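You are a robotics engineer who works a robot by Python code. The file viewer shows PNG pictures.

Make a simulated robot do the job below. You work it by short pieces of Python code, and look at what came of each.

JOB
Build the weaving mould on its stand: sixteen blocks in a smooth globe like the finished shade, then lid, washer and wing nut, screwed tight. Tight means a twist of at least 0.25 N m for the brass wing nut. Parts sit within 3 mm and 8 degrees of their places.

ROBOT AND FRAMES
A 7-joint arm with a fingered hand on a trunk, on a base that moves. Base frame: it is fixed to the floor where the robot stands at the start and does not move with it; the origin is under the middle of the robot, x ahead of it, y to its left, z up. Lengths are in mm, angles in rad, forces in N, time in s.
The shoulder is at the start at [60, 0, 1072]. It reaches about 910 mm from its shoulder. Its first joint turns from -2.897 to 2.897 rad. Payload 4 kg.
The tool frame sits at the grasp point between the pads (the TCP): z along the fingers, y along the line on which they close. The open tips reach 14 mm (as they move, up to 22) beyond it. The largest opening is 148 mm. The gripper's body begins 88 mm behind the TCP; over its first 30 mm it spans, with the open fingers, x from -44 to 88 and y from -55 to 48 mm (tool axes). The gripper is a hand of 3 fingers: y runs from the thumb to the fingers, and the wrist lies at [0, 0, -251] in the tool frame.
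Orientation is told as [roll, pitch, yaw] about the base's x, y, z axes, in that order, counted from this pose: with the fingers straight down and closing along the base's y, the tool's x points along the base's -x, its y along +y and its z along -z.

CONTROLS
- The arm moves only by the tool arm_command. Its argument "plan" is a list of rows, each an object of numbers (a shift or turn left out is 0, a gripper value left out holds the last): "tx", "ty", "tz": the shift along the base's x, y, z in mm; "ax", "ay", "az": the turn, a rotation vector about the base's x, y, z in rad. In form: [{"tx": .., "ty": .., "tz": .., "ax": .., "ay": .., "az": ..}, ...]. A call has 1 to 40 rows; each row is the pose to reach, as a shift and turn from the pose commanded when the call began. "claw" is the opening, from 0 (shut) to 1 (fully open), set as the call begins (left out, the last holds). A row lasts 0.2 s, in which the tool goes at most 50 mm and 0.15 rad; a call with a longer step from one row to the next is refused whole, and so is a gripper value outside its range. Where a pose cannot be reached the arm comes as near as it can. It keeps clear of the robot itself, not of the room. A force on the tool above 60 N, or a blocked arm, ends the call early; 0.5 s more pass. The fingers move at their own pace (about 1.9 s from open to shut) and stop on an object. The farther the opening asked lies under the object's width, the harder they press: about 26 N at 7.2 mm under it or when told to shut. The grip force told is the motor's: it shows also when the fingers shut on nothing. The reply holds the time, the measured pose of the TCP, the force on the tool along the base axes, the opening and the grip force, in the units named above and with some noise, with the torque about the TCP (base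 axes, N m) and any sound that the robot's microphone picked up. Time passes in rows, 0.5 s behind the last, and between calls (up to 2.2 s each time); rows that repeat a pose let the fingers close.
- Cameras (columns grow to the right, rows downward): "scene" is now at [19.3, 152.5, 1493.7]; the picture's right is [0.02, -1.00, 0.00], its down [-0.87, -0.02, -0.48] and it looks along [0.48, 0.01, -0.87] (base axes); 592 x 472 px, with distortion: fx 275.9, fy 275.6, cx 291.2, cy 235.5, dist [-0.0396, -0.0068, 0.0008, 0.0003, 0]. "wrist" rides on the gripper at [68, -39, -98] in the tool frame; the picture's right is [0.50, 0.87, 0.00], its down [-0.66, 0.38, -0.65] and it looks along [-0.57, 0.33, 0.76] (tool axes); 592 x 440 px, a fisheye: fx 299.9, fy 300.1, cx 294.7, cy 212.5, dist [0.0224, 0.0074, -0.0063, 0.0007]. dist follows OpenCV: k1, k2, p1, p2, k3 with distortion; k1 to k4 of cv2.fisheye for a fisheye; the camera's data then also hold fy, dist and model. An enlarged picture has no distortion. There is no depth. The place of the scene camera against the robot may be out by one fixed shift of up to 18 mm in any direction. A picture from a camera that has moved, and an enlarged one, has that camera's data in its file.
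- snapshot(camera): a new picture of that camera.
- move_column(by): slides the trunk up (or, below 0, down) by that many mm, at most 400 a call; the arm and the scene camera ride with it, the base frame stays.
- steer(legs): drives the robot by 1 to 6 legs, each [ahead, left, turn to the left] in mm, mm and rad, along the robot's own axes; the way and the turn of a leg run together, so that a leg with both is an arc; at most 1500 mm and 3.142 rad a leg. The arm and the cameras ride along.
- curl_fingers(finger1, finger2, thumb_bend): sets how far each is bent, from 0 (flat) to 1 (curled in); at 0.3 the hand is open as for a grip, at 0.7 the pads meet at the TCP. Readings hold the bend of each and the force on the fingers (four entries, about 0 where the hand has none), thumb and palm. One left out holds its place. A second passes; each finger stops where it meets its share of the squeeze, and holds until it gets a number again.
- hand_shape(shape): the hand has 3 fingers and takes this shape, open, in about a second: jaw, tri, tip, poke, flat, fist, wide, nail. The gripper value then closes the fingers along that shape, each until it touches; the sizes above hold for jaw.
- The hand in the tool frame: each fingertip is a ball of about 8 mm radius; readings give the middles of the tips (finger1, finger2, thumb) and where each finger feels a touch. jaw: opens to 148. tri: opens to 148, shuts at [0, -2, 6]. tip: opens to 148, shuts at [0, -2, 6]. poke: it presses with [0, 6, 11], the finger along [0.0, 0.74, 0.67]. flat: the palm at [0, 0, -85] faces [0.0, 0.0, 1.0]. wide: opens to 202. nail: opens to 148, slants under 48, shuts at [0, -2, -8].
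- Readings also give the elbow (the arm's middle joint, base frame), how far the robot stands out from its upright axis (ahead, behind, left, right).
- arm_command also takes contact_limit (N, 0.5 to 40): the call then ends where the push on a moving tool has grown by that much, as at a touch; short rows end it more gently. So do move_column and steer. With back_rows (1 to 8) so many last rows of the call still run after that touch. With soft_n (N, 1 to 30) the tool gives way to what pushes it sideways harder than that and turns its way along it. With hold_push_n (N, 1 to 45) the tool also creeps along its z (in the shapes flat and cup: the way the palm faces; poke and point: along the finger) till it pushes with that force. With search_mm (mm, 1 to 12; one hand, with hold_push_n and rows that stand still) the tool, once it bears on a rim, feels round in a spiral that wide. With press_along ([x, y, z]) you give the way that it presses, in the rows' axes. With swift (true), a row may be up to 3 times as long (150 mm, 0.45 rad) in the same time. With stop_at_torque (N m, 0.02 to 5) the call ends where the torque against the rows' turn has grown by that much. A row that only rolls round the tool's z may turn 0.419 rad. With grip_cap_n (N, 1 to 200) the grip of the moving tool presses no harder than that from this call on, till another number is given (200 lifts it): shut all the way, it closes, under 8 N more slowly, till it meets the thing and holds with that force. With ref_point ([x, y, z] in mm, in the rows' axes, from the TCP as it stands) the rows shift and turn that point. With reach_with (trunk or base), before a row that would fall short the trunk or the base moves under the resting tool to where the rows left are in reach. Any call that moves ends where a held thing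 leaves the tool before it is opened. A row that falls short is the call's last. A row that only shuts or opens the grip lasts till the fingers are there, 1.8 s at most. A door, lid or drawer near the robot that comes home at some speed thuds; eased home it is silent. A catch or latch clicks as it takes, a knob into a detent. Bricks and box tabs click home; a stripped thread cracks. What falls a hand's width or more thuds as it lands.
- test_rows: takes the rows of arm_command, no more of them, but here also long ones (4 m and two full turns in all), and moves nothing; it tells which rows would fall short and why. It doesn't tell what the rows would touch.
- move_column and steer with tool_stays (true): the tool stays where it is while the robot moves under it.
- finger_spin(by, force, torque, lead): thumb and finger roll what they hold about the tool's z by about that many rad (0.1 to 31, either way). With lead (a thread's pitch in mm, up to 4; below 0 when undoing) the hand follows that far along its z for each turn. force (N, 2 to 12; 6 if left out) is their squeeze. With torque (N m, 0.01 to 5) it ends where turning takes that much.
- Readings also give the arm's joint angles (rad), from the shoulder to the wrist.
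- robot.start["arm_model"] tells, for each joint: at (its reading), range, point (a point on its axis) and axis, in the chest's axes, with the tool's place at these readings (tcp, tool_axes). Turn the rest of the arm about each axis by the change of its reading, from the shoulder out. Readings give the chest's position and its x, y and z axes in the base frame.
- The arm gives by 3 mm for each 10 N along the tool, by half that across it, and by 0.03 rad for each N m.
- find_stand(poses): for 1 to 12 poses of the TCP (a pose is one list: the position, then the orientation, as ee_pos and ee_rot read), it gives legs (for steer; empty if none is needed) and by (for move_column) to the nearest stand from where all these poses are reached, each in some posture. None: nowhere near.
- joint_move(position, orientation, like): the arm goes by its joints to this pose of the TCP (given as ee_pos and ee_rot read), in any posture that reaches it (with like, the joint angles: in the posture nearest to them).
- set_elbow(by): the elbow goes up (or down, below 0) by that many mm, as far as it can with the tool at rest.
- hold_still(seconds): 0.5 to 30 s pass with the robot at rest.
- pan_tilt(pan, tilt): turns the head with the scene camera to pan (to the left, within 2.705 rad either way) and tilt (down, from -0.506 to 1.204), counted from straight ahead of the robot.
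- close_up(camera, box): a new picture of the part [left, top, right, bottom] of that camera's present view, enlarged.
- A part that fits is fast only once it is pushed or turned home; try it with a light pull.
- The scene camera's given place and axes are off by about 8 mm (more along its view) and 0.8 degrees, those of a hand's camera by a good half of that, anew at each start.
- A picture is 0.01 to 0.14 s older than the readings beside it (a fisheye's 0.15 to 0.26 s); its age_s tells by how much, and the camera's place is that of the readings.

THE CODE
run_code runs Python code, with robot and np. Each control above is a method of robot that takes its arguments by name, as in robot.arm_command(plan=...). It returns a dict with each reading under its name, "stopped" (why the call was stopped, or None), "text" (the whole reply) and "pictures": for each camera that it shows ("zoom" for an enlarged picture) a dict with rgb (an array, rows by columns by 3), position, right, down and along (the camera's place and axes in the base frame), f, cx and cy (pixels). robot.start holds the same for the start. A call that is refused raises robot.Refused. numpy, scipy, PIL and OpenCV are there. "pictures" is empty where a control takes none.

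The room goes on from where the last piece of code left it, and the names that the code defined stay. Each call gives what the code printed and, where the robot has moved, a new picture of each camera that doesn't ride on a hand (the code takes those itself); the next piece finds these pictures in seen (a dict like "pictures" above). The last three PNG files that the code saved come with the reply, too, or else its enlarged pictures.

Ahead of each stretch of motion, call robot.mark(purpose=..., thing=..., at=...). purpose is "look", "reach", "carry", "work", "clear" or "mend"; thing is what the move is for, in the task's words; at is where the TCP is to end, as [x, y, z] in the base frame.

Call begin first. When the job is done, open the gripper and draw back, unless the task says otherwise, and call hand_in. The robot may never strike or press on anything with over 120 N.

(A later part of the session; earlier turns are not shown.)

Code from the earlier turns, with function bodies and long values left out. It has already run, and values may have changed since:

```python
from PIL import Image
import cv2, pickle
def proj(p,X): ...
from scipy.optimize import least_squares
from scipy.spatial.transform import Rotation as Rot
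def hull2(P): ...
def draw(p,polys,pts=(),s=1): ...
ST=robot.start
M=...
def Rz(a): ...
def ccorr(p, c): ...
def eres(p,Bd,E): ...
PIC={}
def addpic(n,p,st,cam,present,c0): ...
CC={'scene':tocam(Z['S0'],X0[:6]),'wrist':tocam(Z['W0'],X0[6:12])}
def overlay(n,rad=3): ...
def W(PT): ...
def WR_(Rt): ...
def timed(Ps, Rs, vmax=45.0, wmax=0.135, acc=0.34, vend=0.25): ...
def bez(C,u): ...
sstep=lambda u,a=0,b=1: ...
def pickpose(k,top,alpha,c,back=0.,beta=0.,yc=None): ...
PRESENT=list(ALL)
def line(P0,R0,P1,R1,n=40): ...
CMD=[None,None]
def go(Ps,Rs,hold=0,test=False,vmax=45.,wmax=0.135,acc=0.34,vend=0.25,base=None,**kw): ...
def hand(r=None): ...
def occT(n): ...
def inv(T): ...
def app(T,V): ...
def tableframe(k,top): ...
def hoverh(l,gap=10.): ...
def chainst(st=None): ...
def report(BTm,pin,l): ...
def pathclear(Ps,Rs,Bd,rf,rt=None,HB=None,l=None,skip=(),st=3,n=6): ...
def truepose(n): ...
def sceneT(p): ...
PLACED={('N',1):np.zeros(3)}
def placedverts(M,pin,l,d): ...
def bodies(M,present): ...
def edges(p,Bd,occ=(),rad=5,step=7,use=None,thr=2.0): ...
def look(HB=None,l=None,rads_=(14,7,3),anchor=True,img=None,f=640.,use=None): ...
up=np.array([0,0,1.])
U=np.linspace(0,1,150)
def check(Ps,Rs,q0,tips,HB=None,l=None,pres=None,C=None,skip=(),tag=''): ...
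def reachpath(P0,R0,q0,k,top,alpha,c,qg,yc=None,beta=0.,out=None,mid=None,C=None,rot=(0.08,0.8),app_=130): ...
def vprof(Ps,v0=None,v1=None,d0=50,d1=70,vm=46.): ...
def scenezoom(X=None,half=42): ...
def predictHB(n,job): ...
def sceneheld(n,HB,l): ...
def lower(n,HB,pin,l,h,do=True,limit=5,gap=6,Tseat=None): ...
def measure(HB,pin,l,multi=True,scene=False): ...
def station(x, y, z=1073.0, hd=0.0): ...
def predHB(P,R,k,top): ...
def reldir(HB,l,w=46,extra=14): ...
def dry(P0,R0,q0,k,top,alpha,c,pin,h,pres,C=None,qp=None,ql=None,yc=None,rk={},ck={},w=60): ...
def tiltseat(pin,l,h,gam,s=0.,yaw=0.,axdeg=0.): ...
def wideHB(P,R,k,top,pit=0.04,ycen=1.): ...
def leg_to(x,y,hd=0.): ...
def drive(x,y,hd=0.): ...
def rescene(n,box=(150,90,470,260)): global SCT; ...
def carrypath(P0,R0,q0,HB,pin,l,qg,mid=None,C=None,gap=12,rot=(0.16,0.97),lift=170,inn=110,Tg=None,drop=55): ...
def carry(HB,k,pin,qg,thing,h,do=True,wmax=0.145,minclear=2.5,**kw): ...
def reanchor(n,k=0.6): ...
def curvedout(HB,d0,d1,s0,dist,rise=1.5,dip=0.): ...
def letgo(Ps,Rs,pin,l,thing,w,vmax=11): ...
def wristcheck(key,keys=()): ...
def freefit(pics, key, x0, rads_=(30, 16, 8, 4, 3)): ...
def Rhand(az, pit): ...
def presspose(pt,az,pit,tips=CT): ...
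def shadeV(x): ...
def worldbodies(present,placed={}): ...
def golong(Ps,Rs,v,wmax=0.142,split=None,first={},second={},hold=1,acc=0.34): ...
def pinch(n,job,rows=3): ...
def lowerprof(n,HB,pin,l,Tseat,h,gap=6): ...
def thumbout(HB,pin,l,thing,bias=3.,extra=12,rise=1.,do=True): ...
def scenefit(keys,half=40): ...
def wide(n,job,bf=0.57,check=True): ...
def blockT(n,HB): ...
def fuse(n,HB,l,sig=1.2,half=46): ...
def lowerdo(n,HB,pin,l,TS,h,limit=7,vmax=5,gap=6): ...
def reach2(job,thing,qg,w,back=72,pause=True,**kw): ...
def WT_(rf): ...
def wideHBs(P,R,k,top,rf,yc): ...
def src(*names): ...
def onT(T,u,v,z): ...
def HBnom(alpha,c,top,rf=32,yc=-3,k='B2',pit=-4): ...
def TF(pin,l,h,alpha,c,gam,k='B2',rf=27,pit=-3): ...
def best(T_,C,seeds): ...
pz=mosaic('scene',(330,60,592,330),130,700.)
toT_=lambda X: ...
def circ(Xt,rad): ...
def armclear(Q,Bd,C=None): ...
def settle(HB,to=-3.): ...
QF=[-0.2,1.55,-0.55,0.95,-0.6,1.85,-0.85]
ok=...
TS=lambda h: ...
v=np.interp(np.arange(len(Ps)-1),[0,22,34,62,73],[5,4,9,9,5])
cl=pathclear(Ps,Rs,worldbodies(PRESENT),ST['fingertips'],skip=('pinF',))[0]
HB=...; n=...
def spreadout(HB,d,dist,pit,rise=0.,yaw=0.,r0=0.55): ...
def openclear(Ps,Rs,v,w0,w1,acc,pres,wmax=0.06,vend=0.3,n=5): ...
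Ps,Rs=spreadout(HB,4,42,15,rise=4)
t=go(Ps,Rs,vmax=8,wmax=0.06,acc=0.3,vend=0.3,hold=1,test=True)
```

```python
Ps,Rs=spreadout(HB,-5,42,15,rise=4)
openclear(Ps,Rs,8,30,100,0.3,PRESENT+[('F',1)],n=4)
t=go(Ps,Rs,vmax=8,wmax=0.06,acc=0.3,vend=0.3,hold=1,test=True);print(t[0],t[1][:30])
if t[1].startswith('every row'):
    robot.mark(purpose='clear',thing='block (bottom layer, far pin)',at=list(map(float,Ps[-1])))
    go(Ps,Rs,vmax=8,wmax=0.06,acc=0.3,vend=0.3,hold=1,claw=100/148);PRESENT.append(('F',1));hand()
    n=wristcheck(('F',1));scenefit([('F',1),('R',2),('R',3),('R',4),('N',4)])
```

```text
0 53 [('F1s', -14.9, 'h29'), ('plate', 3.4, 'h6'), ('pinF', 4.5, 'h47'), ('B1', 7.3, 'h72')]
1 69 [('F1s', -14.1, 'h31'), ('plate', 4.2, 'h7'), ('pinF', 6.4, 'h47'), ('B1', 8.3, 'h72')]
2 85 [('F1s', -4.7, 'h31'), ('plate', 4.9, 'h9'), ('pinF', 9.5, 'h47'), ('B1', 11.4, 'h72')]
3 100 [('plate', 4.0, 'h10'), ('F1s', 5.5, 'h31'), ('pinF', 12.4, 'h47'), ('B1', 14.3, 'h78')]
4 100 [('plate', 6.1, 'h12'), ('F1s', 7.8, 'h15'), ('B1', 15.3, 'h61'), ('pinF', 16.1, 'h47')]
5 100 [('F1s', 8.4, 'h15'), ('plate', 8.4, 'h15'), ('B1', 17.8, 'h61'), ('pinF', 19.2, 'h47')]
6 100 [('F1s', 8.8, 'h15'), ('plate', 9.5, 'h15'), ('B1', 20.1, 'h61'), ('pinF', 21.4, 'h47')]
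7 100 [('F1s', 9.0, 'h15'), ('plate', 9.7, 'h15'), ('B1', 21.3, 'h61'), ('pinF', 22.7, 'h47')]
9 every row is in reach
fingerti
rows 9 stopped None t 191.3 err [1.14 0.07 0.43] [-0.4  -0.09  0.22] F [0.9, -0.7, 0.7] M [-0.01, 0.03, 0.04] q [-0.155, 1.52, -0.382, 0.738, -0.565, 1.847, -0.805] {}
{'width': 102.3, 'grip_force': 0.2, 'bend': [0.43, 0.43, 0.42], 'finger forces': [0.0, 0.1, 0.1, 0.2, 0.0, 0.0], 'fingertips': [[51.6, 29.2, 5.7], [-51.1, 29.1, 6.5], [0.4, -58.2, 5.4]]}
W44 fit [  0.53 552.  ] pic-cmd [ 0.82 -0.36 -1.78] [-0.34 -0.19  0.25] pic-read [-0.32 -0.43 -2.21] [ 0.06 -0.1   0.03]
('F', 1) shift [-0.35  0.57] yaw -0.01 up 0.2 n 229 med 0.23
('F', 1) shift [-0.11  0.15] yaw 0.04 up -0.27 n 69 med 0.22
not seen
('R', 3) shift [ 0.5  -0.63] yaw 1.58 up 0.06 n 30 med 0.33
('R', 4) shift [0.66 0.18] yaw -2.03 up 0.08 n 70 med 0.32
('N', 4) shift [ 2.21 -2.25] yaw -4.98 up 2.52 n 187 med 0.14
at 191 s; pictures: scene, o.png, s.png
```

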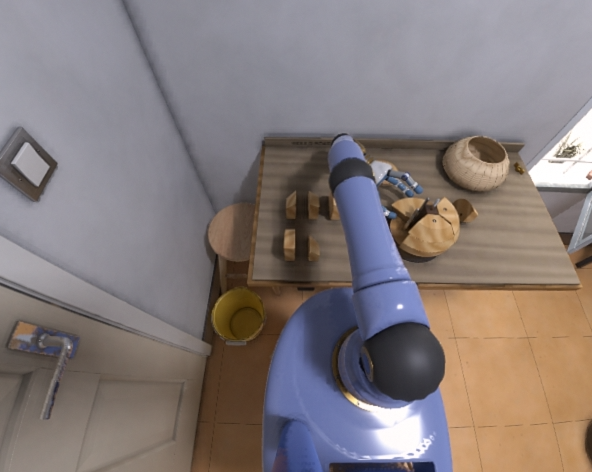

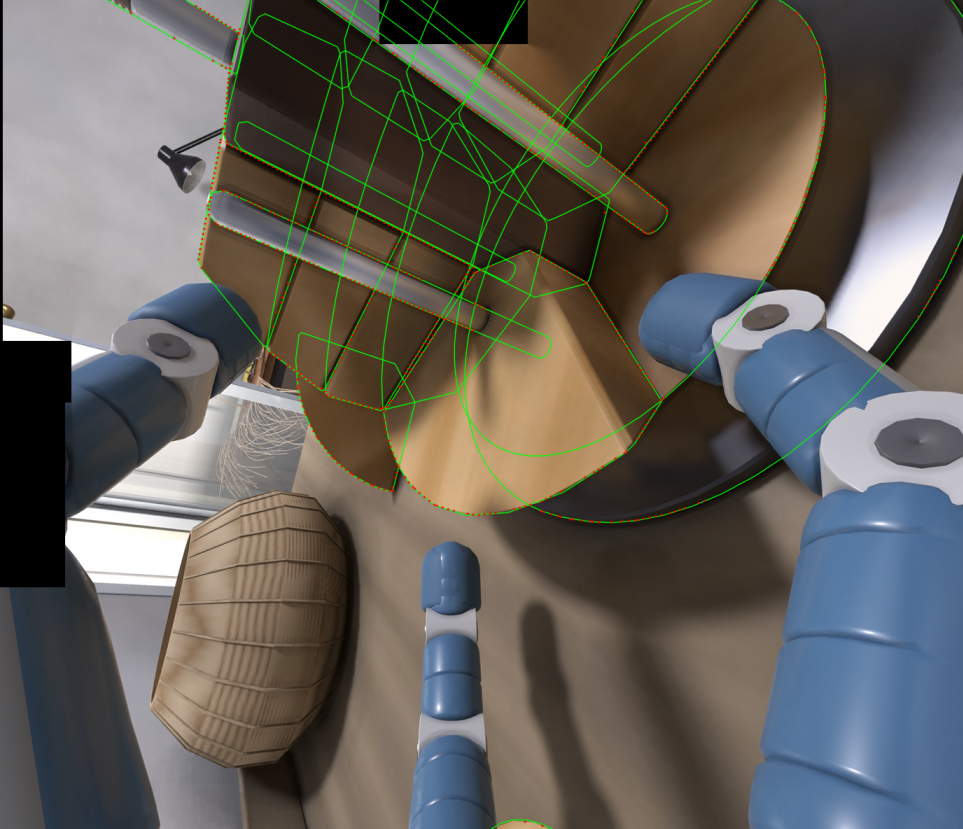

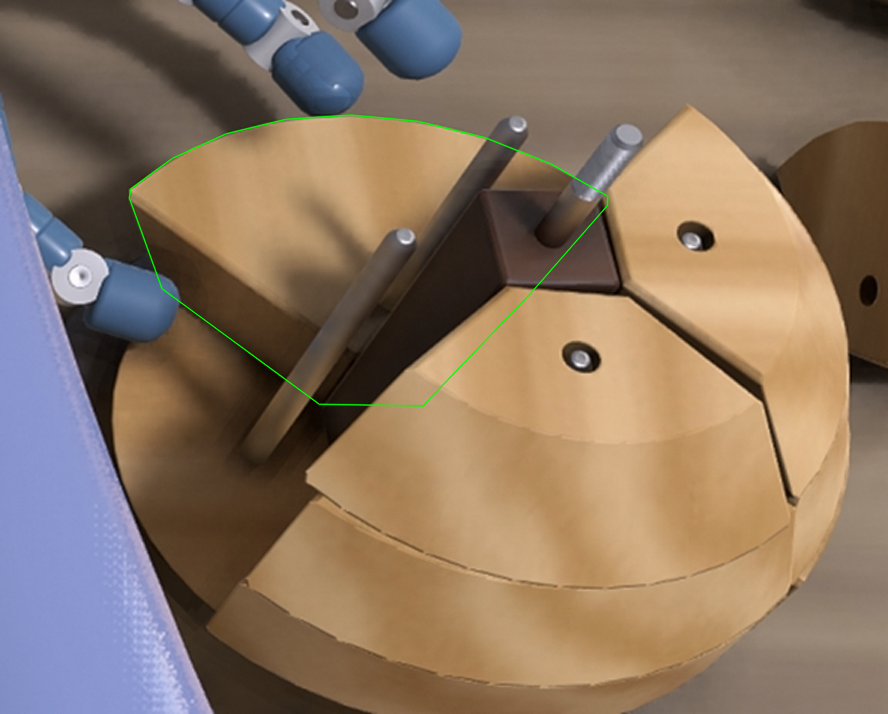

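```python
def scenepic(half=42):
    p=scenezoom(W([0,0,70]),half);n='tmp';addpic(n,p,chainst(),'scene',PRESENT,CC['scene']);PIC[n]['T']=sceneT(p)
    fixed=[k for k in bodies(M,PRESENT) if not(k.endswith('s') and k[1].isdigit())]
    for rad in(4,2):
        Bd=bodies(M,PRESENT);E,_=edges(PIC[n]['T'],Bd,occT(n),rad,step=4,use=fixed)
        s=least_squares(lambda c:np.r_[eres(ccorr(PIC[n]['T'],np.r_[0,0,0,c]),Bd,E),c/0.002],np.zeros(3),loss='cauchy',f_scale=0.6,x_scale=0.002);PIC[n]['T']=ccorr(PIC[n]['T'],np.r_[0,0,0,s.x])
    out=(PIC[n]['T'],occT(n));PIC.pop(n);return out
def bifit(key,pics,rads_=(10,5,3)):
    k=key[0]+str(key[1])+'s';x=np.r_[PLACED[key],0.];V=lambda x:placedverts(M,*key,x[:3])+[0,0,x[3]]
    for rad in rads_:
        Bd=bodies(M,PRESENT);Bd[k]=V(x);Es=[(T,E) for T,oc in pics for E in[edges(T,Bd,oc,rad,step=4,use=[k])[0]] if k in E]
        if not Es: print(key,'not seen');return
        s=least_squares(lambda x:np.r_[np.concatenate([eres(T,{k:V(x)},E)*0.35 for T,E in Es]),x[:2]/0.5,x[3]/0.5],x,loss='soft_l1',f_scale=0.5,x_scale=[1,1,.02,1]);x=s.x
    print(key,'shift',x[:2].round(1),'yaw',np.degrees(x[2]).round(1),'up',x[3].round(1),'n',[len(E[k][0]) for T,E in Es],'med',(np.median(np.abs(s.fun))/0.35).round(2));PLACED[key]=x[:3]
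PLACED['R',2]=np.array([0,0,0.005]);PLACED['R',3]=np.array([0,0,-0.02]);PLACED['R',4]=np.array([0,0,-0.03]);PLACED['N',4]=np.array([0,-0.5,-0.07])
pics=[(PIC[n]['T'],occT(n)),scenepic()]
for key in[('F',1)]+[(a,l) for a in'RN' for l in(4,3,2,1)]: bifit(key,pics)
reanchor(n)
job=dict(k='A4',top=-1,alpha=101,c=(46,44),pin='F',yc=-4)
qA=[-0.5,0.6,0,2.3,0.1,0.3,-2.3]
Ps,Rs=reachpath(*CMD,ST['joint angles'],'A4',-1,101,job['c'],qA,yc=-4,out=up*130+WR_(np.eye(3))@[10,35,0],mid=W([10,290,250]),app_=120,rot=(0.04,0.75))
q=check(Ps,Rs,ST['joint angles'],58,tag='reach');print(pathclear(Ps[len(Ps)//2:],Rs[len(Ps)//2:],worldbodies(PRESENT),42))
HBx=HBnom(101,(46,44),-1,rf=29,k='A4',pit=-3);pres=[k for k in PRESENT if k!='A4'];tp=WT_(29)
a,b=carrypath(Ps[-1],Rs[-1],q,HBx,'F',2,QF,Tg=tiltseat('F',2,hoverh(2,13),1,0,1,55),lift=150,inn=60,drop=45,mid=W([40,240,250]),rot=(0.14,0.97))
q=check(a,b,q,tp,HBx,2,pres=pres,skip=('table',),tag='carry')
Tb=tiltseat('F',2,29,2,0,0,55)@inv(HBx);a,b=line(a[-1],b[-1],Tb[:3,3],Tb[:3,:3],20);q=check(a,b,q,tp,pres=pres,tag='lower')
Image.fromarray(cv2.resize(pz['rgb'],None,fx=.1,fy=.1)).save('s.png')
```

```text
('F', 1) shift [-0.3  0.6] yaw 0.3 up 0.2 n [219, 62] med 0.47
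('R', 4) shift [0.6 0.1] yaw -2.3 up 0.1 n [72, 55] med 0.21
('R', 3) shift [ 0.5 -0.7] yaw 1.5 up -0.1 n [65, 24] med 0.18
('R', 2) shift [ 0.  -0.1] yaw 1.3 up 0.1 n [58] med 0.09
('R', 1) not seen
('N', 4) shift [ 0.3 -0.5] yaw -5.0 up -0.2 n [173] med 0.29
('N', 3) shift [ 0.4 -0.4] yaw 0.3 up 0.2 n [5, 98] med 0.38
('N', 2) shift [ 1.  -0.7] yaw -0.3 up 0.4 n [48, 65] med 0.16
('N', 1) shift [-0.1 -0.1] yaw 0.0 up -0.3 n [69] med 0.05
reach rows 19 ik 0.0 margin 0.14 q [-0.65  0.49 -0.09  2.34 -0.39  0.17 -0.61] arm [('table', 84), ('B2', 87), ('trunk', 176)]
     [('A3', (-11.0, 'h42', 0.99)), ('F1s', (7.5, 'h15', 0.0)), ('plate', (8.5, 'h15', 0.0)), ('A4', (9.1, 'h2', 0.99)), ('B1', (11.2, 'h5', 0.08))]
[('A3', (-5.4, 'h40', 0.99)), ('A4', (2.2, 'h15', 0.68)), ('table', (28.9, 'h15', 0.99)), ('B4', (45.5, 'h26', 0.99)), ('B3', (85.9, 'h47', 0.99)), ('B2', (110.5, 'h37', 0.99))]
carry rows 19 ik 0.0 margin 0.19 q [-0.22  1.37 -0.42  1.06 -0.81  1.82 -0.81] arm [('B1', 88), ('B2', 89), ('trunk', 168)]
     [('A3', (0.7, 'h38', 0.0)), ('pinF', (7.3, 'h15', 0.99)), ('stud', (11.3, 'blk', 0.99)), ('R4s', (11.3, 'blk', 0.99)), ('post', (11.4, 'blk', 0.99))]
lower rows 4 ik 0.0 margin 0.16 q [-0.18  1.54 -0.39  0.87 -0.77  1.85 -0.78] arm [('table', 46), ('B2', 53), ('trunk', 229)]
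     [('F1s', (3.1, 'h7', 0.95)), ('pinF', (3.7, 'h15', 0.45)), ('B1', (12.2, 'h72', 0.95)), ('post', (20.8, 'h14', 0.15)), ('pinL', (27.1, 'h10', 0.15))]
at 191 s; pictures: s.png
```

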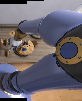

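```python
def dyn(Ps,Rs,v,w0,w1,wmax=0.145,acc=0.34,pres=None,n=4,sub=3):
    a,b=timed(Ps,Rs,v,wmax,acc);a=np.r_[[Ps[0]],a];b=np.r_[[Rs[0]],b];Bd=worldbodies(PRESENT if pres is None else pres);best={}
    for i in range(len(a)-1):
        A,B=line(a[i],b[i],a[i+1],b[i+1],sub+1)
        for j in range(1,sub+1):
            t=0.2*(i+j/sub)
            for lead in(0.,0.2):
                w=w0+np.sign(w1-w0)*min(abs(w1-w0),78*(t+lead))
                if lead and abs(w1-w0)<78*t: continue
                for k,x in pathclear([A[j]],[B[j]],Bd,w/2+8,n=5):
                    if k not in best or x[0]<best[k][0]: best[k]=(x[0],x[1],round(t,1))
    return sorted(best.items(),key=lambda kv:kv[1][0])[:n]
job=dict(k='A4',top=-1,alpha=101,c=(47,51),pin='F',yc=-6)
kw=dict(out=up*150+WR_(np.eye(3))@[40,60,0],mid=W([10,290,250]),app_=120,rot=(0.04,0.75))
Ps,Rs=reachpath(*CMD,ST['joint angles'],'A4',-1,101,job['c'],qA,yc=-6,**kw)
q=check(Ps,Rs,ST['joint angles'],38,tag='reach')
print(dyn(Ps,Rs,vprof(Ps,40,22,20,60),102,60,acc=0.45,n=6))
Image.fromarray(cv2.resize(pz['rgb'],None,fx=.1,fy=.1)).save('s.png')
```

```text
reach rows 19 ik 0.0 margin 0.1 q [-0.64  0.47 -0.08  2.33 -0.37  0.19 -0.63] arm [('table', 84), ('wall', 85), ('trunk', 182)]
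     [('F1s', (-9.5, 'h15', 0.0)), ('A3', (1.4, 'h40', 0.99)), ('A4', (2.4, 'h15', 0.86)), ('B1', (15.9, 'h5', 0.06)), ('plate', (17.2, 'h13', 0.0))]
[('F1s', (0.1, 'h15', 0.1)), ('A3', (1.4, 'h40', 4.0)), ('A4', (2.2, 'h15', 3.3)), ('B1', (13.5, 'h5', 0.5)), ('plate', (14.5, 'h15', 0.1)), ('pinF', (25.5, 'h47', 0.1))]
at 191 s; pictures: s.png
```

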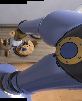

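```python
def reach3(job,thing,qg,w,back=80,v0=40,acc=0.45,minc=0.8,do=True,**kw):
    yc=job.get('yc');Ps,Rs=reachpath(*CMD,ST['joint angles'],job['k'],job['top'],job['alpha'],job['c'],qg,yc=yc,**kw)
    check(Ps,Rs,ST['joint angles'],w/2+8,tag='reach');d=dyn(Ps,Rs,vprof(Ps,v0,22,20,60),ST['width'],w,acc=acc,n=5);print(d)
    i=int(np.argmax(np.linalg.norm(Ps-Ps[-1],axis=1)<back));a,b=Ps[:i+1],Rs[:i+1];v=vprof(a,v0,25,20,20)
    t=go(a,b,vmax=v,wmax=0.145,acc=acc,hold=1,test=True);print(t[0],t[1][:60])
    if d[0][1][0]<minc or not t[1].startswith('every row') or not do: return
    robot.mark(purpose='reach',thing=thing,at=list(map(float,Ps[-1])))
    r=go(a,b,vmax=v,wmax=0.145,acc=acc,hold=1,claw=w/148)
    if r['stopped']: return
    n=look(anchor=False)
    if np.linalg.norm(truepose(n)[:3,3]-CMD[0])>7: print('check the picture');return
    reanchor(n,0.9);P1,R1=Ps[-1],Rs[-1];pm=pickpose(job['k'],job['top'],job['alpha'],job['c'],back*0.75,yc=yc)[0]
    a=bez([CMD[0],pm,P1],U);go(a,(line(*CMD,P1,R1,50)[1]+[R1]*200)[:len(a)],vmax=22,hold=1)
    n=look(anchor=False);print([app(inv(tableframe(job['k'],job['top']))@truepose(n),t).round(1) for t in ST['fingertips']]);return n
kw['out']=up*150+WR_(np.eye(3))@[5,70,0]
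n=reach3(job,'block (second layer, far pin)',qA,60,**kw)
```

```text
reach rows 19 ik 0.0 margin 0.14 q [-0.64  0.47 -0.08  2.33 -0.37  0.19 -0.63] arm [('table', 84), ('B2', 87), ('trunk', 182)]
     [('F1s', (-9.5, 'h15', 0.0)), ('A3', (1.4, 'h40', 0.99)), ('A4', (2.4, 'h15', 0.86)), ('B1', (11.5, 'h5', 0.06)), ('plate', (17.2, 'h13', 0.0))]
[('F1s', (1.2, 'h15', 0.1)), ('A3', (1.4, 'h40', 4.0)), ('A4', (2.2, 'h15', 3.3)), ('B1', (9.1, 'h5', 0.5)), ('plate', (14.4, 'h15', 0.1))]
18 every row is in reach
fingertips at the last pose, as now be
rows 18 stopped None t 195.1 err [-0.42  1.22  0.63] [-0.24  0.23 -0.34] F [0.1, 0.6, 0.8] M [0.01, -0.02, 0.01] q [-0.546, 0.215, 0.045, 2.34, -0.274, 0.45, -0.731] {}
W45 fit [  0.25 335.  ] pic-cmd [-0.41  0.41  1.52] [-0.37  0.17 -0.23] pic-read [ 0.02 -0.81  0.88] [-0.12 -0.06  0.11]
rows 7 stopped None t 196.7 err [-1.62  2.31 -1.07] [ 0.3  -0.04  0.37] F [-0.3, -0.2, 0.1] M [-0.03, 0.02, 0.02] q [-0.634, 0.469, -0.066, 2.339, -0.401, 0.185, -0.6] {}
W46 fit [  0.18 343.  ] pic-cmd [-1.41 -0.09 -0.01] [0.36 0.03 0.31] pic-read [ 0.21 -2.4   1.06] [ 0.06  0.07 -0.07]
[array([ 44.3, -26. ,  12.6]), array([ 57.7, -25.6,  77.8]), array([51.2, 32.5, 45.7])]
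at 197 s; pictures: scene, o.png
```

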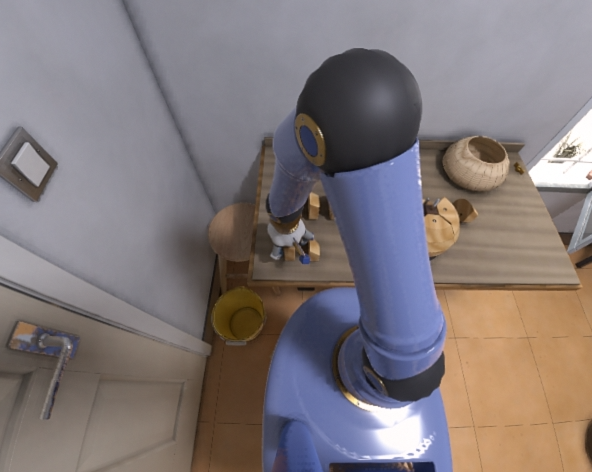

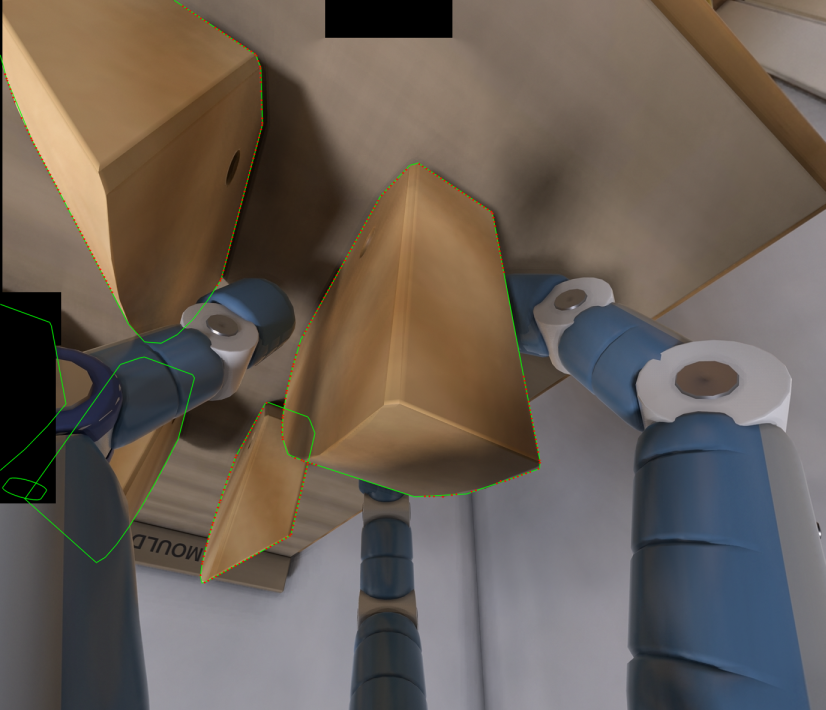

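```python
HB=wide(n,job,bf=0.6);HB=settle(HB)
TS=lambda h:tiltseat('F',2,h,1,0.,1.2,56)
ck=dict(Tg=TS(hoverh(2,12)),lift=150,inn=60,drop=45,mid=W([40,240,250]),rot=(0.14,0.97))
carry(HB,'A4','F',QF,'block (second layer, far pin)',29,do=False,**ck)
```

```text
before [array([ 44.3, -26. ,  12.6]), array([ 57.7, -25.6,  77.8]), array([51.2, 32.5, 45.7])]
{'width': 29.9, 'grip_force': 22.1, 'bend': [0.58, 0.58, 0.65], 'finger forces': [11.1, 11.0, 0.0, 0.0, 22.9, 0.0], 'fingertips': [[23.9, 17.4, 7.1], [-23.6, 17.4, 7.0], [0.8, -21.3, 8.0]], 'touch': [[23.9, 12.3, 7.2], [-24.2, 12.3, 6.4], [-0.6, -15.9, 7.6]]}
inhand 184 / 205 shift [-0.19  2.02 -1.53] turn (pitch,yaw,roll) [ 3.22  0.09 -0.25]
(np.float64(3.2), np.float64(-0.2)) [array([ 44.5, -18.2,  22.4]), array([ 53.8, -18. ,  69. ]), array([45.9, 20.5, 45.5])]
carry rows 19 ik 0.0 margin 0.17 q [-0.22  1.37 -0.4   1.04 -0.83  1.83 -0.8 ] arm [('B2', 90), ('B1', 91), ('trunk', 173)]
     [('A3', (6.5, 'h39', 0.0)), ('pinF', (8.9, 'h15', 0.99)), ('post', (10.4, 'blk', 0.99)), ('R4s', (10.4, 'blk', 0.99)), ('stud', (11.3, 'blk', 0.99))]
20 every row is in reach
fingertips at the last pose, as now bent (base frame): [[638.0, 103.0, 903.0], True
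at 198 s; pictures: scene, w.png
```

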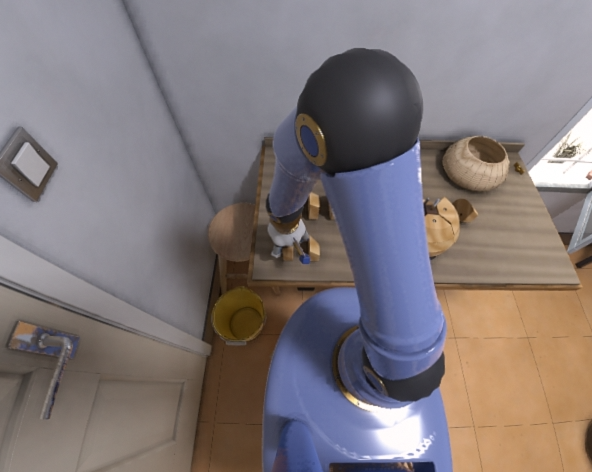

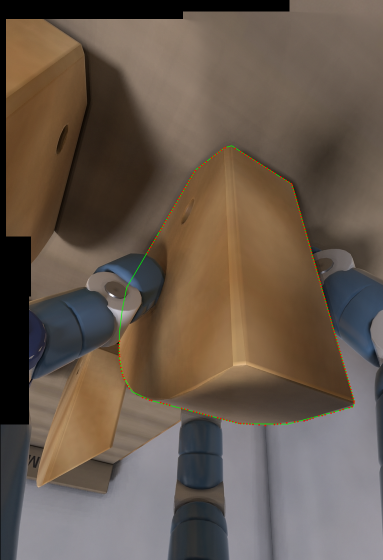

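```python
ok=carry(HB,'A4','F',QF,'block (second layer, far pin)',29,**ck)
if ok:
    n,HB=measure(HB,'F',2,multi=True);fuse(n,HB,2);report(blockT(n,HB),'F',2)
    pics=[(PIC[n]['T'],occT(n))]
    for key in[('R',4),('R',3),('R',2),('N',4),('N',3)]: bifit(key,pics)
```

```text
carry rows 19 ik 0.0 margin 0.17 q [-0.22  1.37 -0.4   1.04 -0.83  1.83 -0.8 ] arm [('B2', 90), ('B1', 91), ('trunk', 173)]
     [('A3', (6.5, 'h39', 0.0)), ('pinF', (8.9, 'h15', 0.99)), ('post', (10.4, 'blk', 0.99)), ('R4s', (10.4, 'blk', 0.99)), ('stud', (11.3, 'blk', 0.99))]
20 every row is in reach
fingertips at the last pose, as now bent (base frame): [[638.0, 103.0, 903.0], True
rows 20 stopped None t 202.2 err [-1.26 -0.68  0.27] [ 0.01 -0.44  0.49] F [0.1, 0.0, -1.3] M [0.03, -0.01, -0.02] q [-0.237, 1.363, -0.431, 1.059, -0.806, 1.808, -0.803] {}
{'width': 29.2, 'grip_force': 23.1, 'bend': [0.59, 0.59, 0.65], 'finger forces': [12.0, 11.9, 0.1, 0.0, 22.6, 0.0], 'fingertips': [[22.3, 16.3, 5.9], [-23.1, 16.6, 4.5], [0.2, -22.0, 8.0]], 'touch': [[22.9, 10.1, 5.7], [-22.9, 11.2, 5.8], [-0.4, -17.0, 7.4]]}
inhand 179 / 201 shift [-0.01 -1.18 -0.96] turn (pitch,yaw,roll) [ 0.19 -0.31 -0.29]
W47 fit [  0.25 333.  ] pic-cmd [ 0.71 -0.85 -1.09] [ 0.05 -0.47  0.72] pic-read [ 1.97 -0.16 -1.36] pitch (np.float64(-2.8), np.float64(-0.6)) tips [array([ 44.1, -20. ,  24.2]), array([ 54. , -19.9,  68.6]), array([48. , 18.6, 45.6])]
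hole offset [ 1.1  -0.79 93.76] turn [ 0.74 -0.67  2.23]
fuse shift [-0.52  0.53 -0.16] turn [ 0.03 -0.02 -0.32] cam [-0.01  0.01 -0.  ] pts 53 203 med 0.12
hole offset [ 0.59 -0.17 93.6 ] turn [ 0.77 -0.7   1.91]
('R', 4) shift [-0.  0.] yaw -0.4 up -0.1 n [20] med 0.14
('R', 3) not seen
('R', 2) not seen
('N', 4) shift [ 0.3 -0.7] yaw -5.0 up 0.0 n [152] med 0.14
('N', 3) shift [-0. -0.] yaw 0.7 up -0.0 n [45] med 0.07
at 202 s; pictures: scene, o.png, s.png
```

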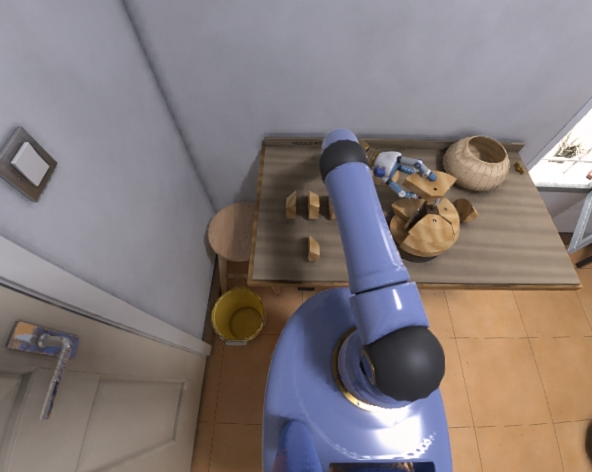

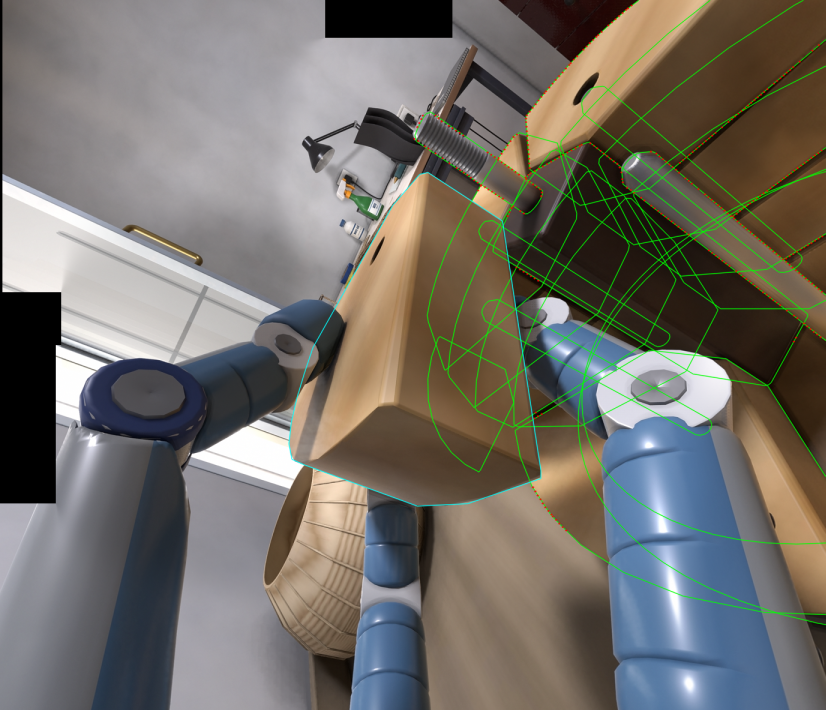

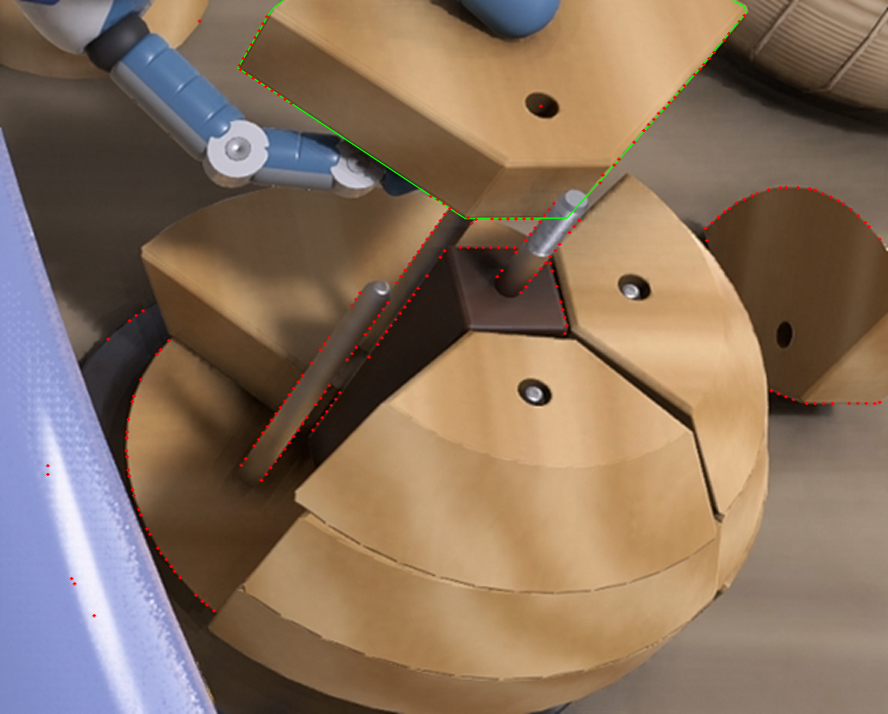

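```python
def lower2(n,HB,pin,l,TS,h,limit=8,vm=9,minc=0.5,do=True):
    Ps,Rs=lowerprof(n,HB,pin,l,TS,h);check(Ps,Rs,ST['joint angles'],ST['fingertips'],tag='lower')
    hh=np.r_[np.full(15,999.),np.linspace(hoverh(l,6),h,60)[1:]][1:];top=hoverh(l,0)
    v=np.minimum(np.interp(hh,[top-22,top-8,top+8,999],[vm,4.5,4.5,5]),np.interp(hh,[h,h+15],[5,vm]))
    t=go(Ps,Rs,vmax=v,wmax=0.04,acc=0.6,vend=0.4,hold=1,test=True);cl=pathclear(Ps,Rs,worldbodies(PRESENT),ST['fingertips'],skip=('pin'+pin,))[0];print(t[0],t[1][:40],cl)
    if do and t[1].startswith('every row') and cl[1][0]>minc:
        r=go(Ps,Rs,vmax=v,wmax=0.04,acc=0.6,vend=0.4,hold=1,contact_limit=limit);hand();return r
TS=lambda h:tiltseat('F',2,h,np.interp(h,[28,80],[2.2,0.8]),0.2,np.interp(h,[28,48,80,90],[0.2,2.0,1.8,1.5]),56)
r=lower2(n,HB,'F',2,TS,28)
if r:
    n,HB=measure(HB,'F',2,multi=False)
    PLACED['F',2]=np.zeros(3)
    Ps,Rs=spreadout(HB,-3,40,15,rise=6,r0=-0.3)
    openclear(Ps,Rs,8,30,104,0.3,PRESENT+[('F',2)],n=4)
```

```text
lower rows 4 ik 0.0 margin 0.14 q [-0.18  1.55 -0.4   0.84 -0.76  1.86 -0.8 ] arm [('table', 44), ('B2', 52), ('trunk', 228)]
     [('F1s', (2.5, 'h7', 0.99)), ('pinF', (7.7, 'h15', 0.32)), ('B1', (13.7, 'h72', 0.99)), ('post', (24.7, 'h14', 0.61)), ('plate', (29.1, 'h5', 0.99))]
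13 every row is in reach
fingertips at the  ('F1s', (2.5, 'h7', 0.99))
rows 13 stopped None t 205.5 err [-0.41  0.74  0.9 ] [-0.03 -0.06  0.19] F [-0.6, -0.2, -1.3] M [-0.01, 0.04, 0.01] q [-0.183, 1.546, -0.403, 0.845, -0.763, 1.859, -0.798] {}
{'width': 28.7, 'grip_force': 22.7, 'bend': [0.6, 0.6, 0.65], 'finger forces': [11.3, 12.0, 0.1, 0.0, 22.6, 0.1], 'fingertips': [[23.4, 15.1, 6.4], [-21.9, 16.0, 5.2], [-0.8, -22.0, 8.4]], 'touch': [[23.1, 10.4, 6.1], [-21.9, 11.3, 6.1], [0.9, -18.1, 8.5]]}
inhand 183 / 203 shift [ 0.26 -0.3   0.  ] turn (pitch,yaw,roll) [-0.28  0.03 -0.62]
W48 fit [  0.35 389.  ] pic-cmd [ 1.01  0.24 -1.13] [-0.46  0.04  0.04] pic-read [ 1.42 -0.49 -2.03] pitch (np.float64(-3.1), np.float64(-1.2)) tips [array([ 43.4, -19.3,  23.7]), array([ 53.1, -19.3,  68. ]), array([47.8, 18.3, 46.7])]
hole offset [ 0.8   0.99 29.04] turn [ 2.03 -0.23 -0.21]
0 53 [('F2s', -15.4, 'h13'), ('F1s', 5.7, 'h8'), ('pinF', 11.2, 'h15'), ('B1', 16.5, 'h72')]
1 69 [('F2s', -15.0, 'h15'), ('F1s', 6.6, 'h10'), ('pinF', 17.9, 'h15'), ('B1', 20.8, 'h61')]
2 85 [('F2s', -10.1, 'h15'), ('F1s', 8.3, 'h12'), ('B1', 23.1, 'h61'), ('post', 27.7, 'h15')]
3 100 [('F2s', -2.9, 'h15'), ('F1s', 8.0, 'h15'), ('B1', 28.6, 'h61'), ('pinL', 33.5, 'h15')]
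4 104 [('F2s', -0.7, 'h15'), ('F1s', 9.2, 'h15'), ('B1', 32.5, 'h49'), ('plate', 36.2, 'h15')]
5 104 [('F2s', -0.4, 'h15'), ('F1s', 9.9, 'h15'), ('B1', 32.5, 'h1'), ('plate', 36.9, 'h15')]
6 104 [('F2s', -0.2, 'h15'), ('F1s', 10.1, 'h15'), ('B1', 31.5, 'h1'), ('plate', 37.3, 'h15')]
at 206 s; pictures: scene, o.png
```

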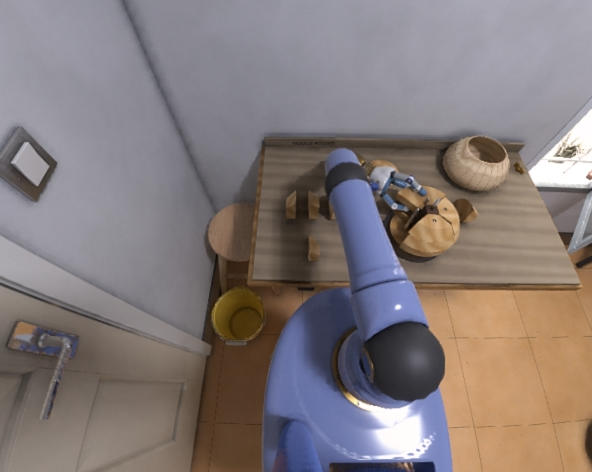

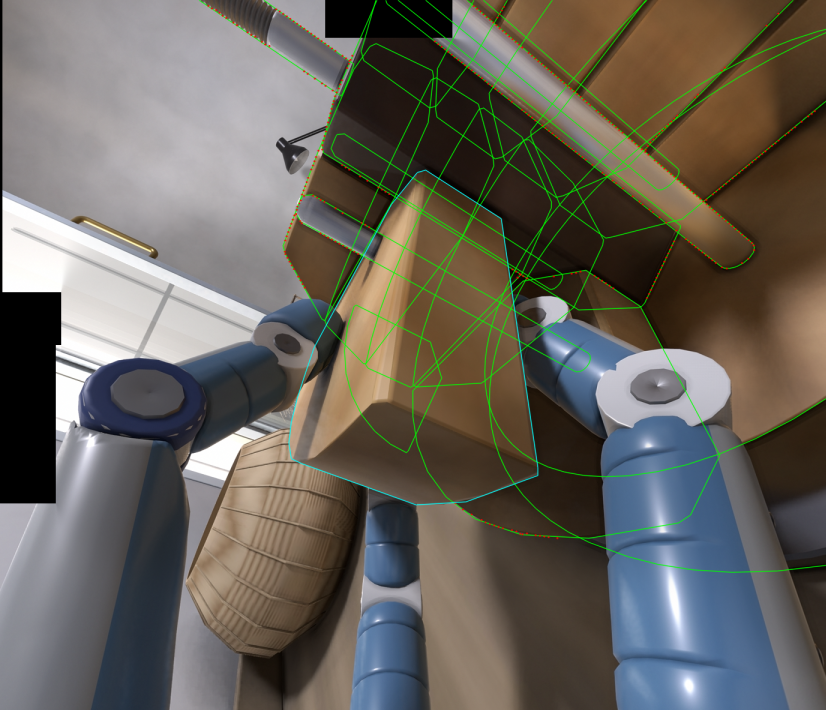

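```python
def letspread(Ps,Rs,pin,l,thing,w,v=8,minc=1.5):
    t=go(Ps,Rs,vmax=v,wmax=0.06,acc=0.3,vend=0.3,hold=1,test=True);d=dyn(Ps,Rs,v,34,w,wmax=0.06,acc=0.3);print(t[0],t[1][:30],d)
    print('end',pathclear(Ps[-1:],Rs[-1:],worldbodies(PRESENT+[(pin,l)]),w/2+8,n=2))
    if t[1].startswith('every row') and d[0][1][0]>minc:
        robot.mark(purpose='clear',thing=thing,at=list(map(float,Ps[-1])))
        go(Ps,Rs,vmax=v,wmax=0.06,acc=0.3,vend=0.3,hold=1,claw=w/148);PRESENT.append((pin,l));hand();return True
def seatlook(key,keys=()):
    n=look(anchor=False,use=[k for k in bodies(M,PRESENT) if k!=key[0]+str(key[1])+'s']);sp=scenepic();pics=[(PIC[n]['T'],occT(n)),sp]
    bifit(key,pics,(20,10,5,3))
    for k in keys: bifit(k,pics)
    Image.fromarray(cv2.resize(overlay(n),None,fx=0.6,fy=0.6,interpolation=cv2.INTER_AREA)).save('o.png')
    Image.fromarray(draw(sp[0],[hull2(proj(sp[0],placedverts(M,*key,PLACED[key])))],s=1.5)).save('s.png');return n
Ps,Rs=spreadout(HB,-7,36,15,rise=4,r0=-0.3)
if letspread(Ps,Rs,'F',2,'block (second layer, far pin)',116,v=7): n=seatlook(('F',2),[('F',1),('R',4),('R',3)])
```

```text
9 every row is in reach
fingerti [('F1s', (4.8, 'h9', 0.1)), ('pinF', (9.7, 'h15', 0.1)), ('B1', (14.6, 'h72', 0.1)), ('post', (19.1, 'h15', 0.2))]
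end [('F2s', (7.4, 'h15', 0.0)), ('F1s', (11.8, 'h15', 0.0))]
rows 9 stopped None t 207.7 err [-1.01  0.35  0.4 ] [-0.09  0.08  0.07] F [-0.3, -0.7, -0.3] M [0.0, 0.05, 0.01] q [-0.182, 1.398, -0.323, 0.89, -0.672, 1.766, -0.796] {}
{'width': 117.9, 'grip_force': 0.1, 'bend': [0.38, 0.38, 0.38], 'finger forces': [0.1, 0.1, 0.0, 0.0, 0.0, 0.0], 'fingertips': [[57.7, 32.7, 6.6], [-58.4, 33.2, 5.7], [0.7, -66.0, 5.8]]}
W49 fit [  0.37 417.  ] pic-cmd [ 0.77 -0.2  -1.44] [-0.04  0.02 -0.  ] pic-read [ 1.78 -0.55 -1.85] [ 0.05 -0.06 -0.07]
('F', 2) shift [-0.6 -1.4] yaw -0.1 up -0.6 n [98, 16] med 0.15
('F', 1) shift [-0.3  0.6] yaw 0.5 up -0.1 n [73, 15] med 0.39
('R', 4) shift [ 0.7 -0.1] yaw -2.6 up -0.0 n [96, 56] med 0.26
('R', 3) shift [ 0.4 -0.6] yaw 1.8 up 0.3 n [6, 23] med 0.55
at 208 s; pictures: scene, o.png, s.png
```

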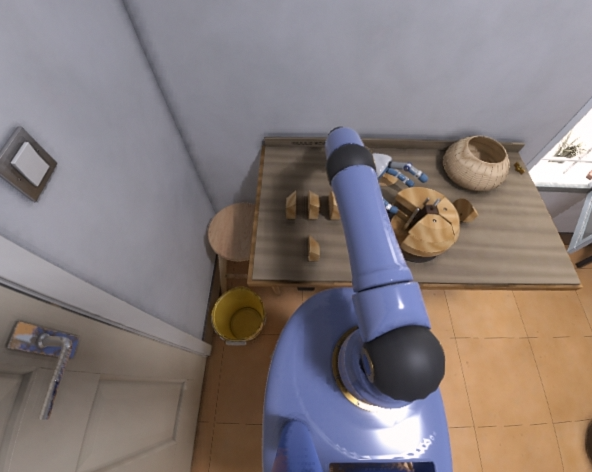

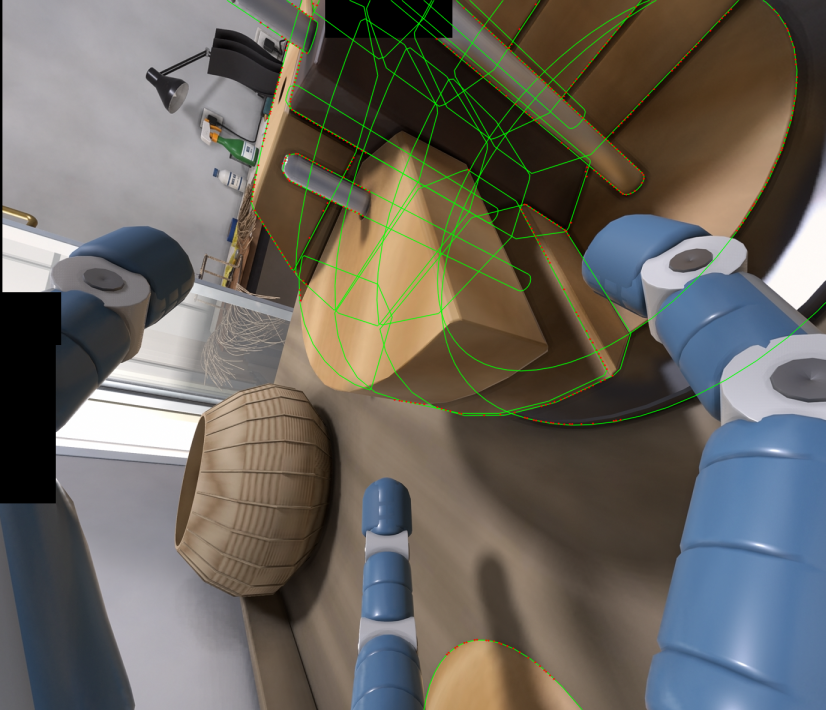

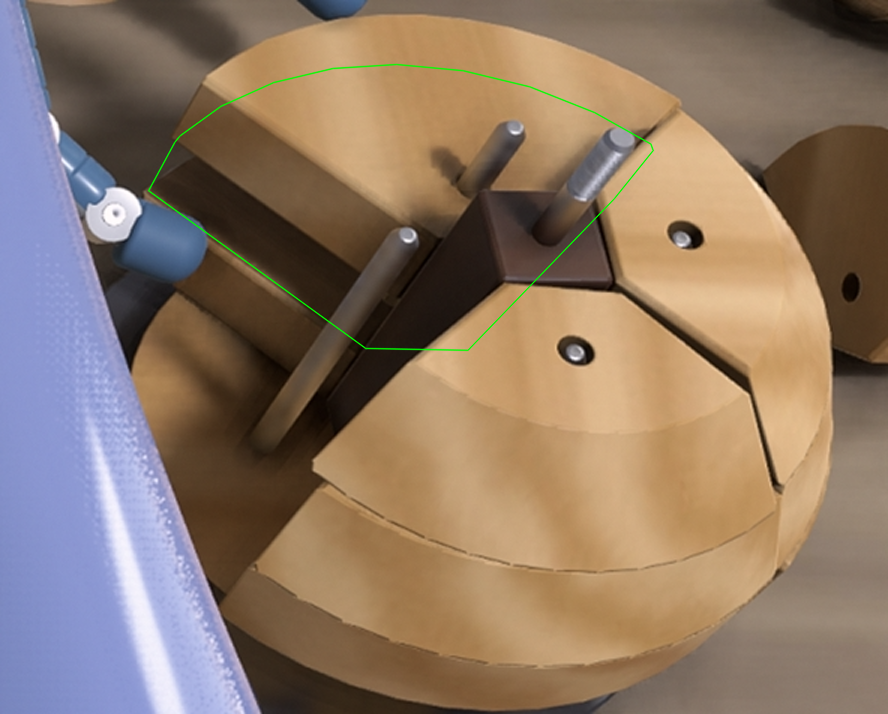

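```python
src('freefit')
sp=scenepic();PLACED['F',2]=np.zeros(3)
```

```text
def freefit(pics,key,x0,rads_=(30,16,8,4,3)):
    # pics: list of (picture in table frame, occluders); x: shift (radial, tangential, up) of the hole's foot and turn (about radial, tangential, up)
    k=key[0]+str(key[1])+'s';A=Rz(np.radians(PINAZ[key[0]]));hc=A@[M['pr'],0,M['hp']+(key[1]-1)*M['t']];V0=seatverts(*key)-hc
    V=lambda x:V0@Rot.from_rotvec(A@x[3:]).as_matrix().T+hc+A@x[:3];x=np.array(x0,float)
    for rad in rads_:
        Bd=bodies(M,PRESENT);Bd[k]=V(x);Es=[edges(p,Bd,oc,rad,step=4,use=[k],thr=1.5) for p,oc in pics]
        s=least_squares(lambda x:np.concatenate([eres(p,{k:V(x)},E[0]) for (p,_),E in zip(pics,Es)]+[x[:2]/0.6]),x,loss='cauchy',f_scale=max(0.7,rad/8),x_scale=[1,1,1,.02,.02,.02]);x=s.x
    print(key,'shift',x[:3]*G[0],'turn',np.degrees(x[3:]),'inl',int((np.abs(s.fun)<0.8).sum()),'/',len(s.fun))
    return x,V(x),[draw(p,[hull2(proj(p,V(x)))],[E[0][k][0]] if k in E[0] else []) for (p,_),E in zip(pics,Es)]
at 208 s; pictures: 1289_zoom.png
```

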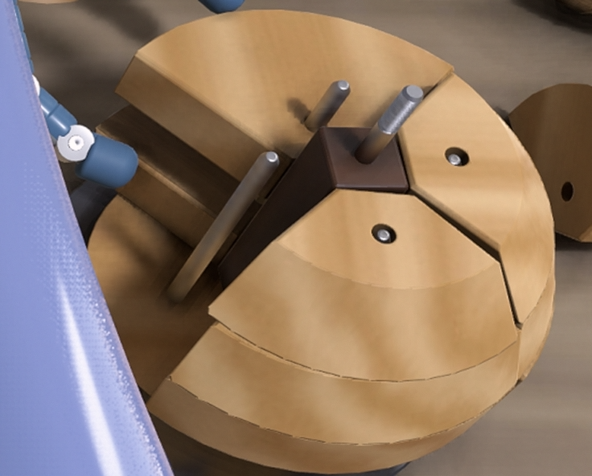

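```python
pa=scenezoom(W([55,-45,105]),14);Image.fromarray(pa['rgb']).save('a.png')
r=robot.close_up(camera='wrist',box=[190,60,370,240]);Image.fromarray(r['pictures']['zoom']['rgb']).save('b.png')
```

```text
at 208 s; pictures: a.png, b.png
```

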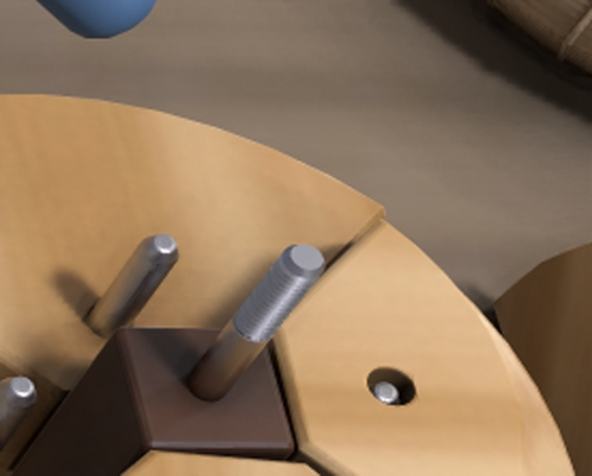

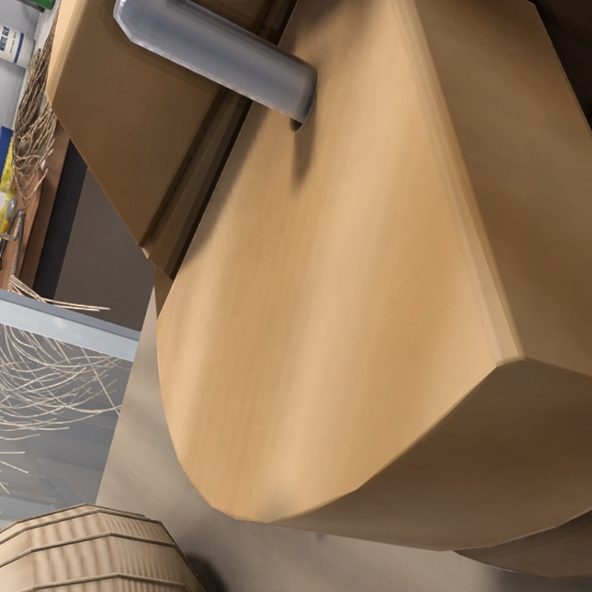

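```python
pics=[(PIC[n]['T'],occT(n)),sp]
x,Vh,ims=freefit(pics,('F',2),[0,0,22,0,0.04,0])
Image.fromarray(cv2.resize(ims[0],None,fx=.6,fy=.6,interpolation=cv2.INTER_AREA)).save('o.png');Image.fromarray(cv2.resize(ims[1],None,fx=1.4,fy=1.4)).save('s.png')
```

```text
('F', 2) shift [-0.73  0.87 25.35] turn [ 3.02  3.11 -0.16] inl 325 / 386
at 208 s; pictures: o.png, s.png
```

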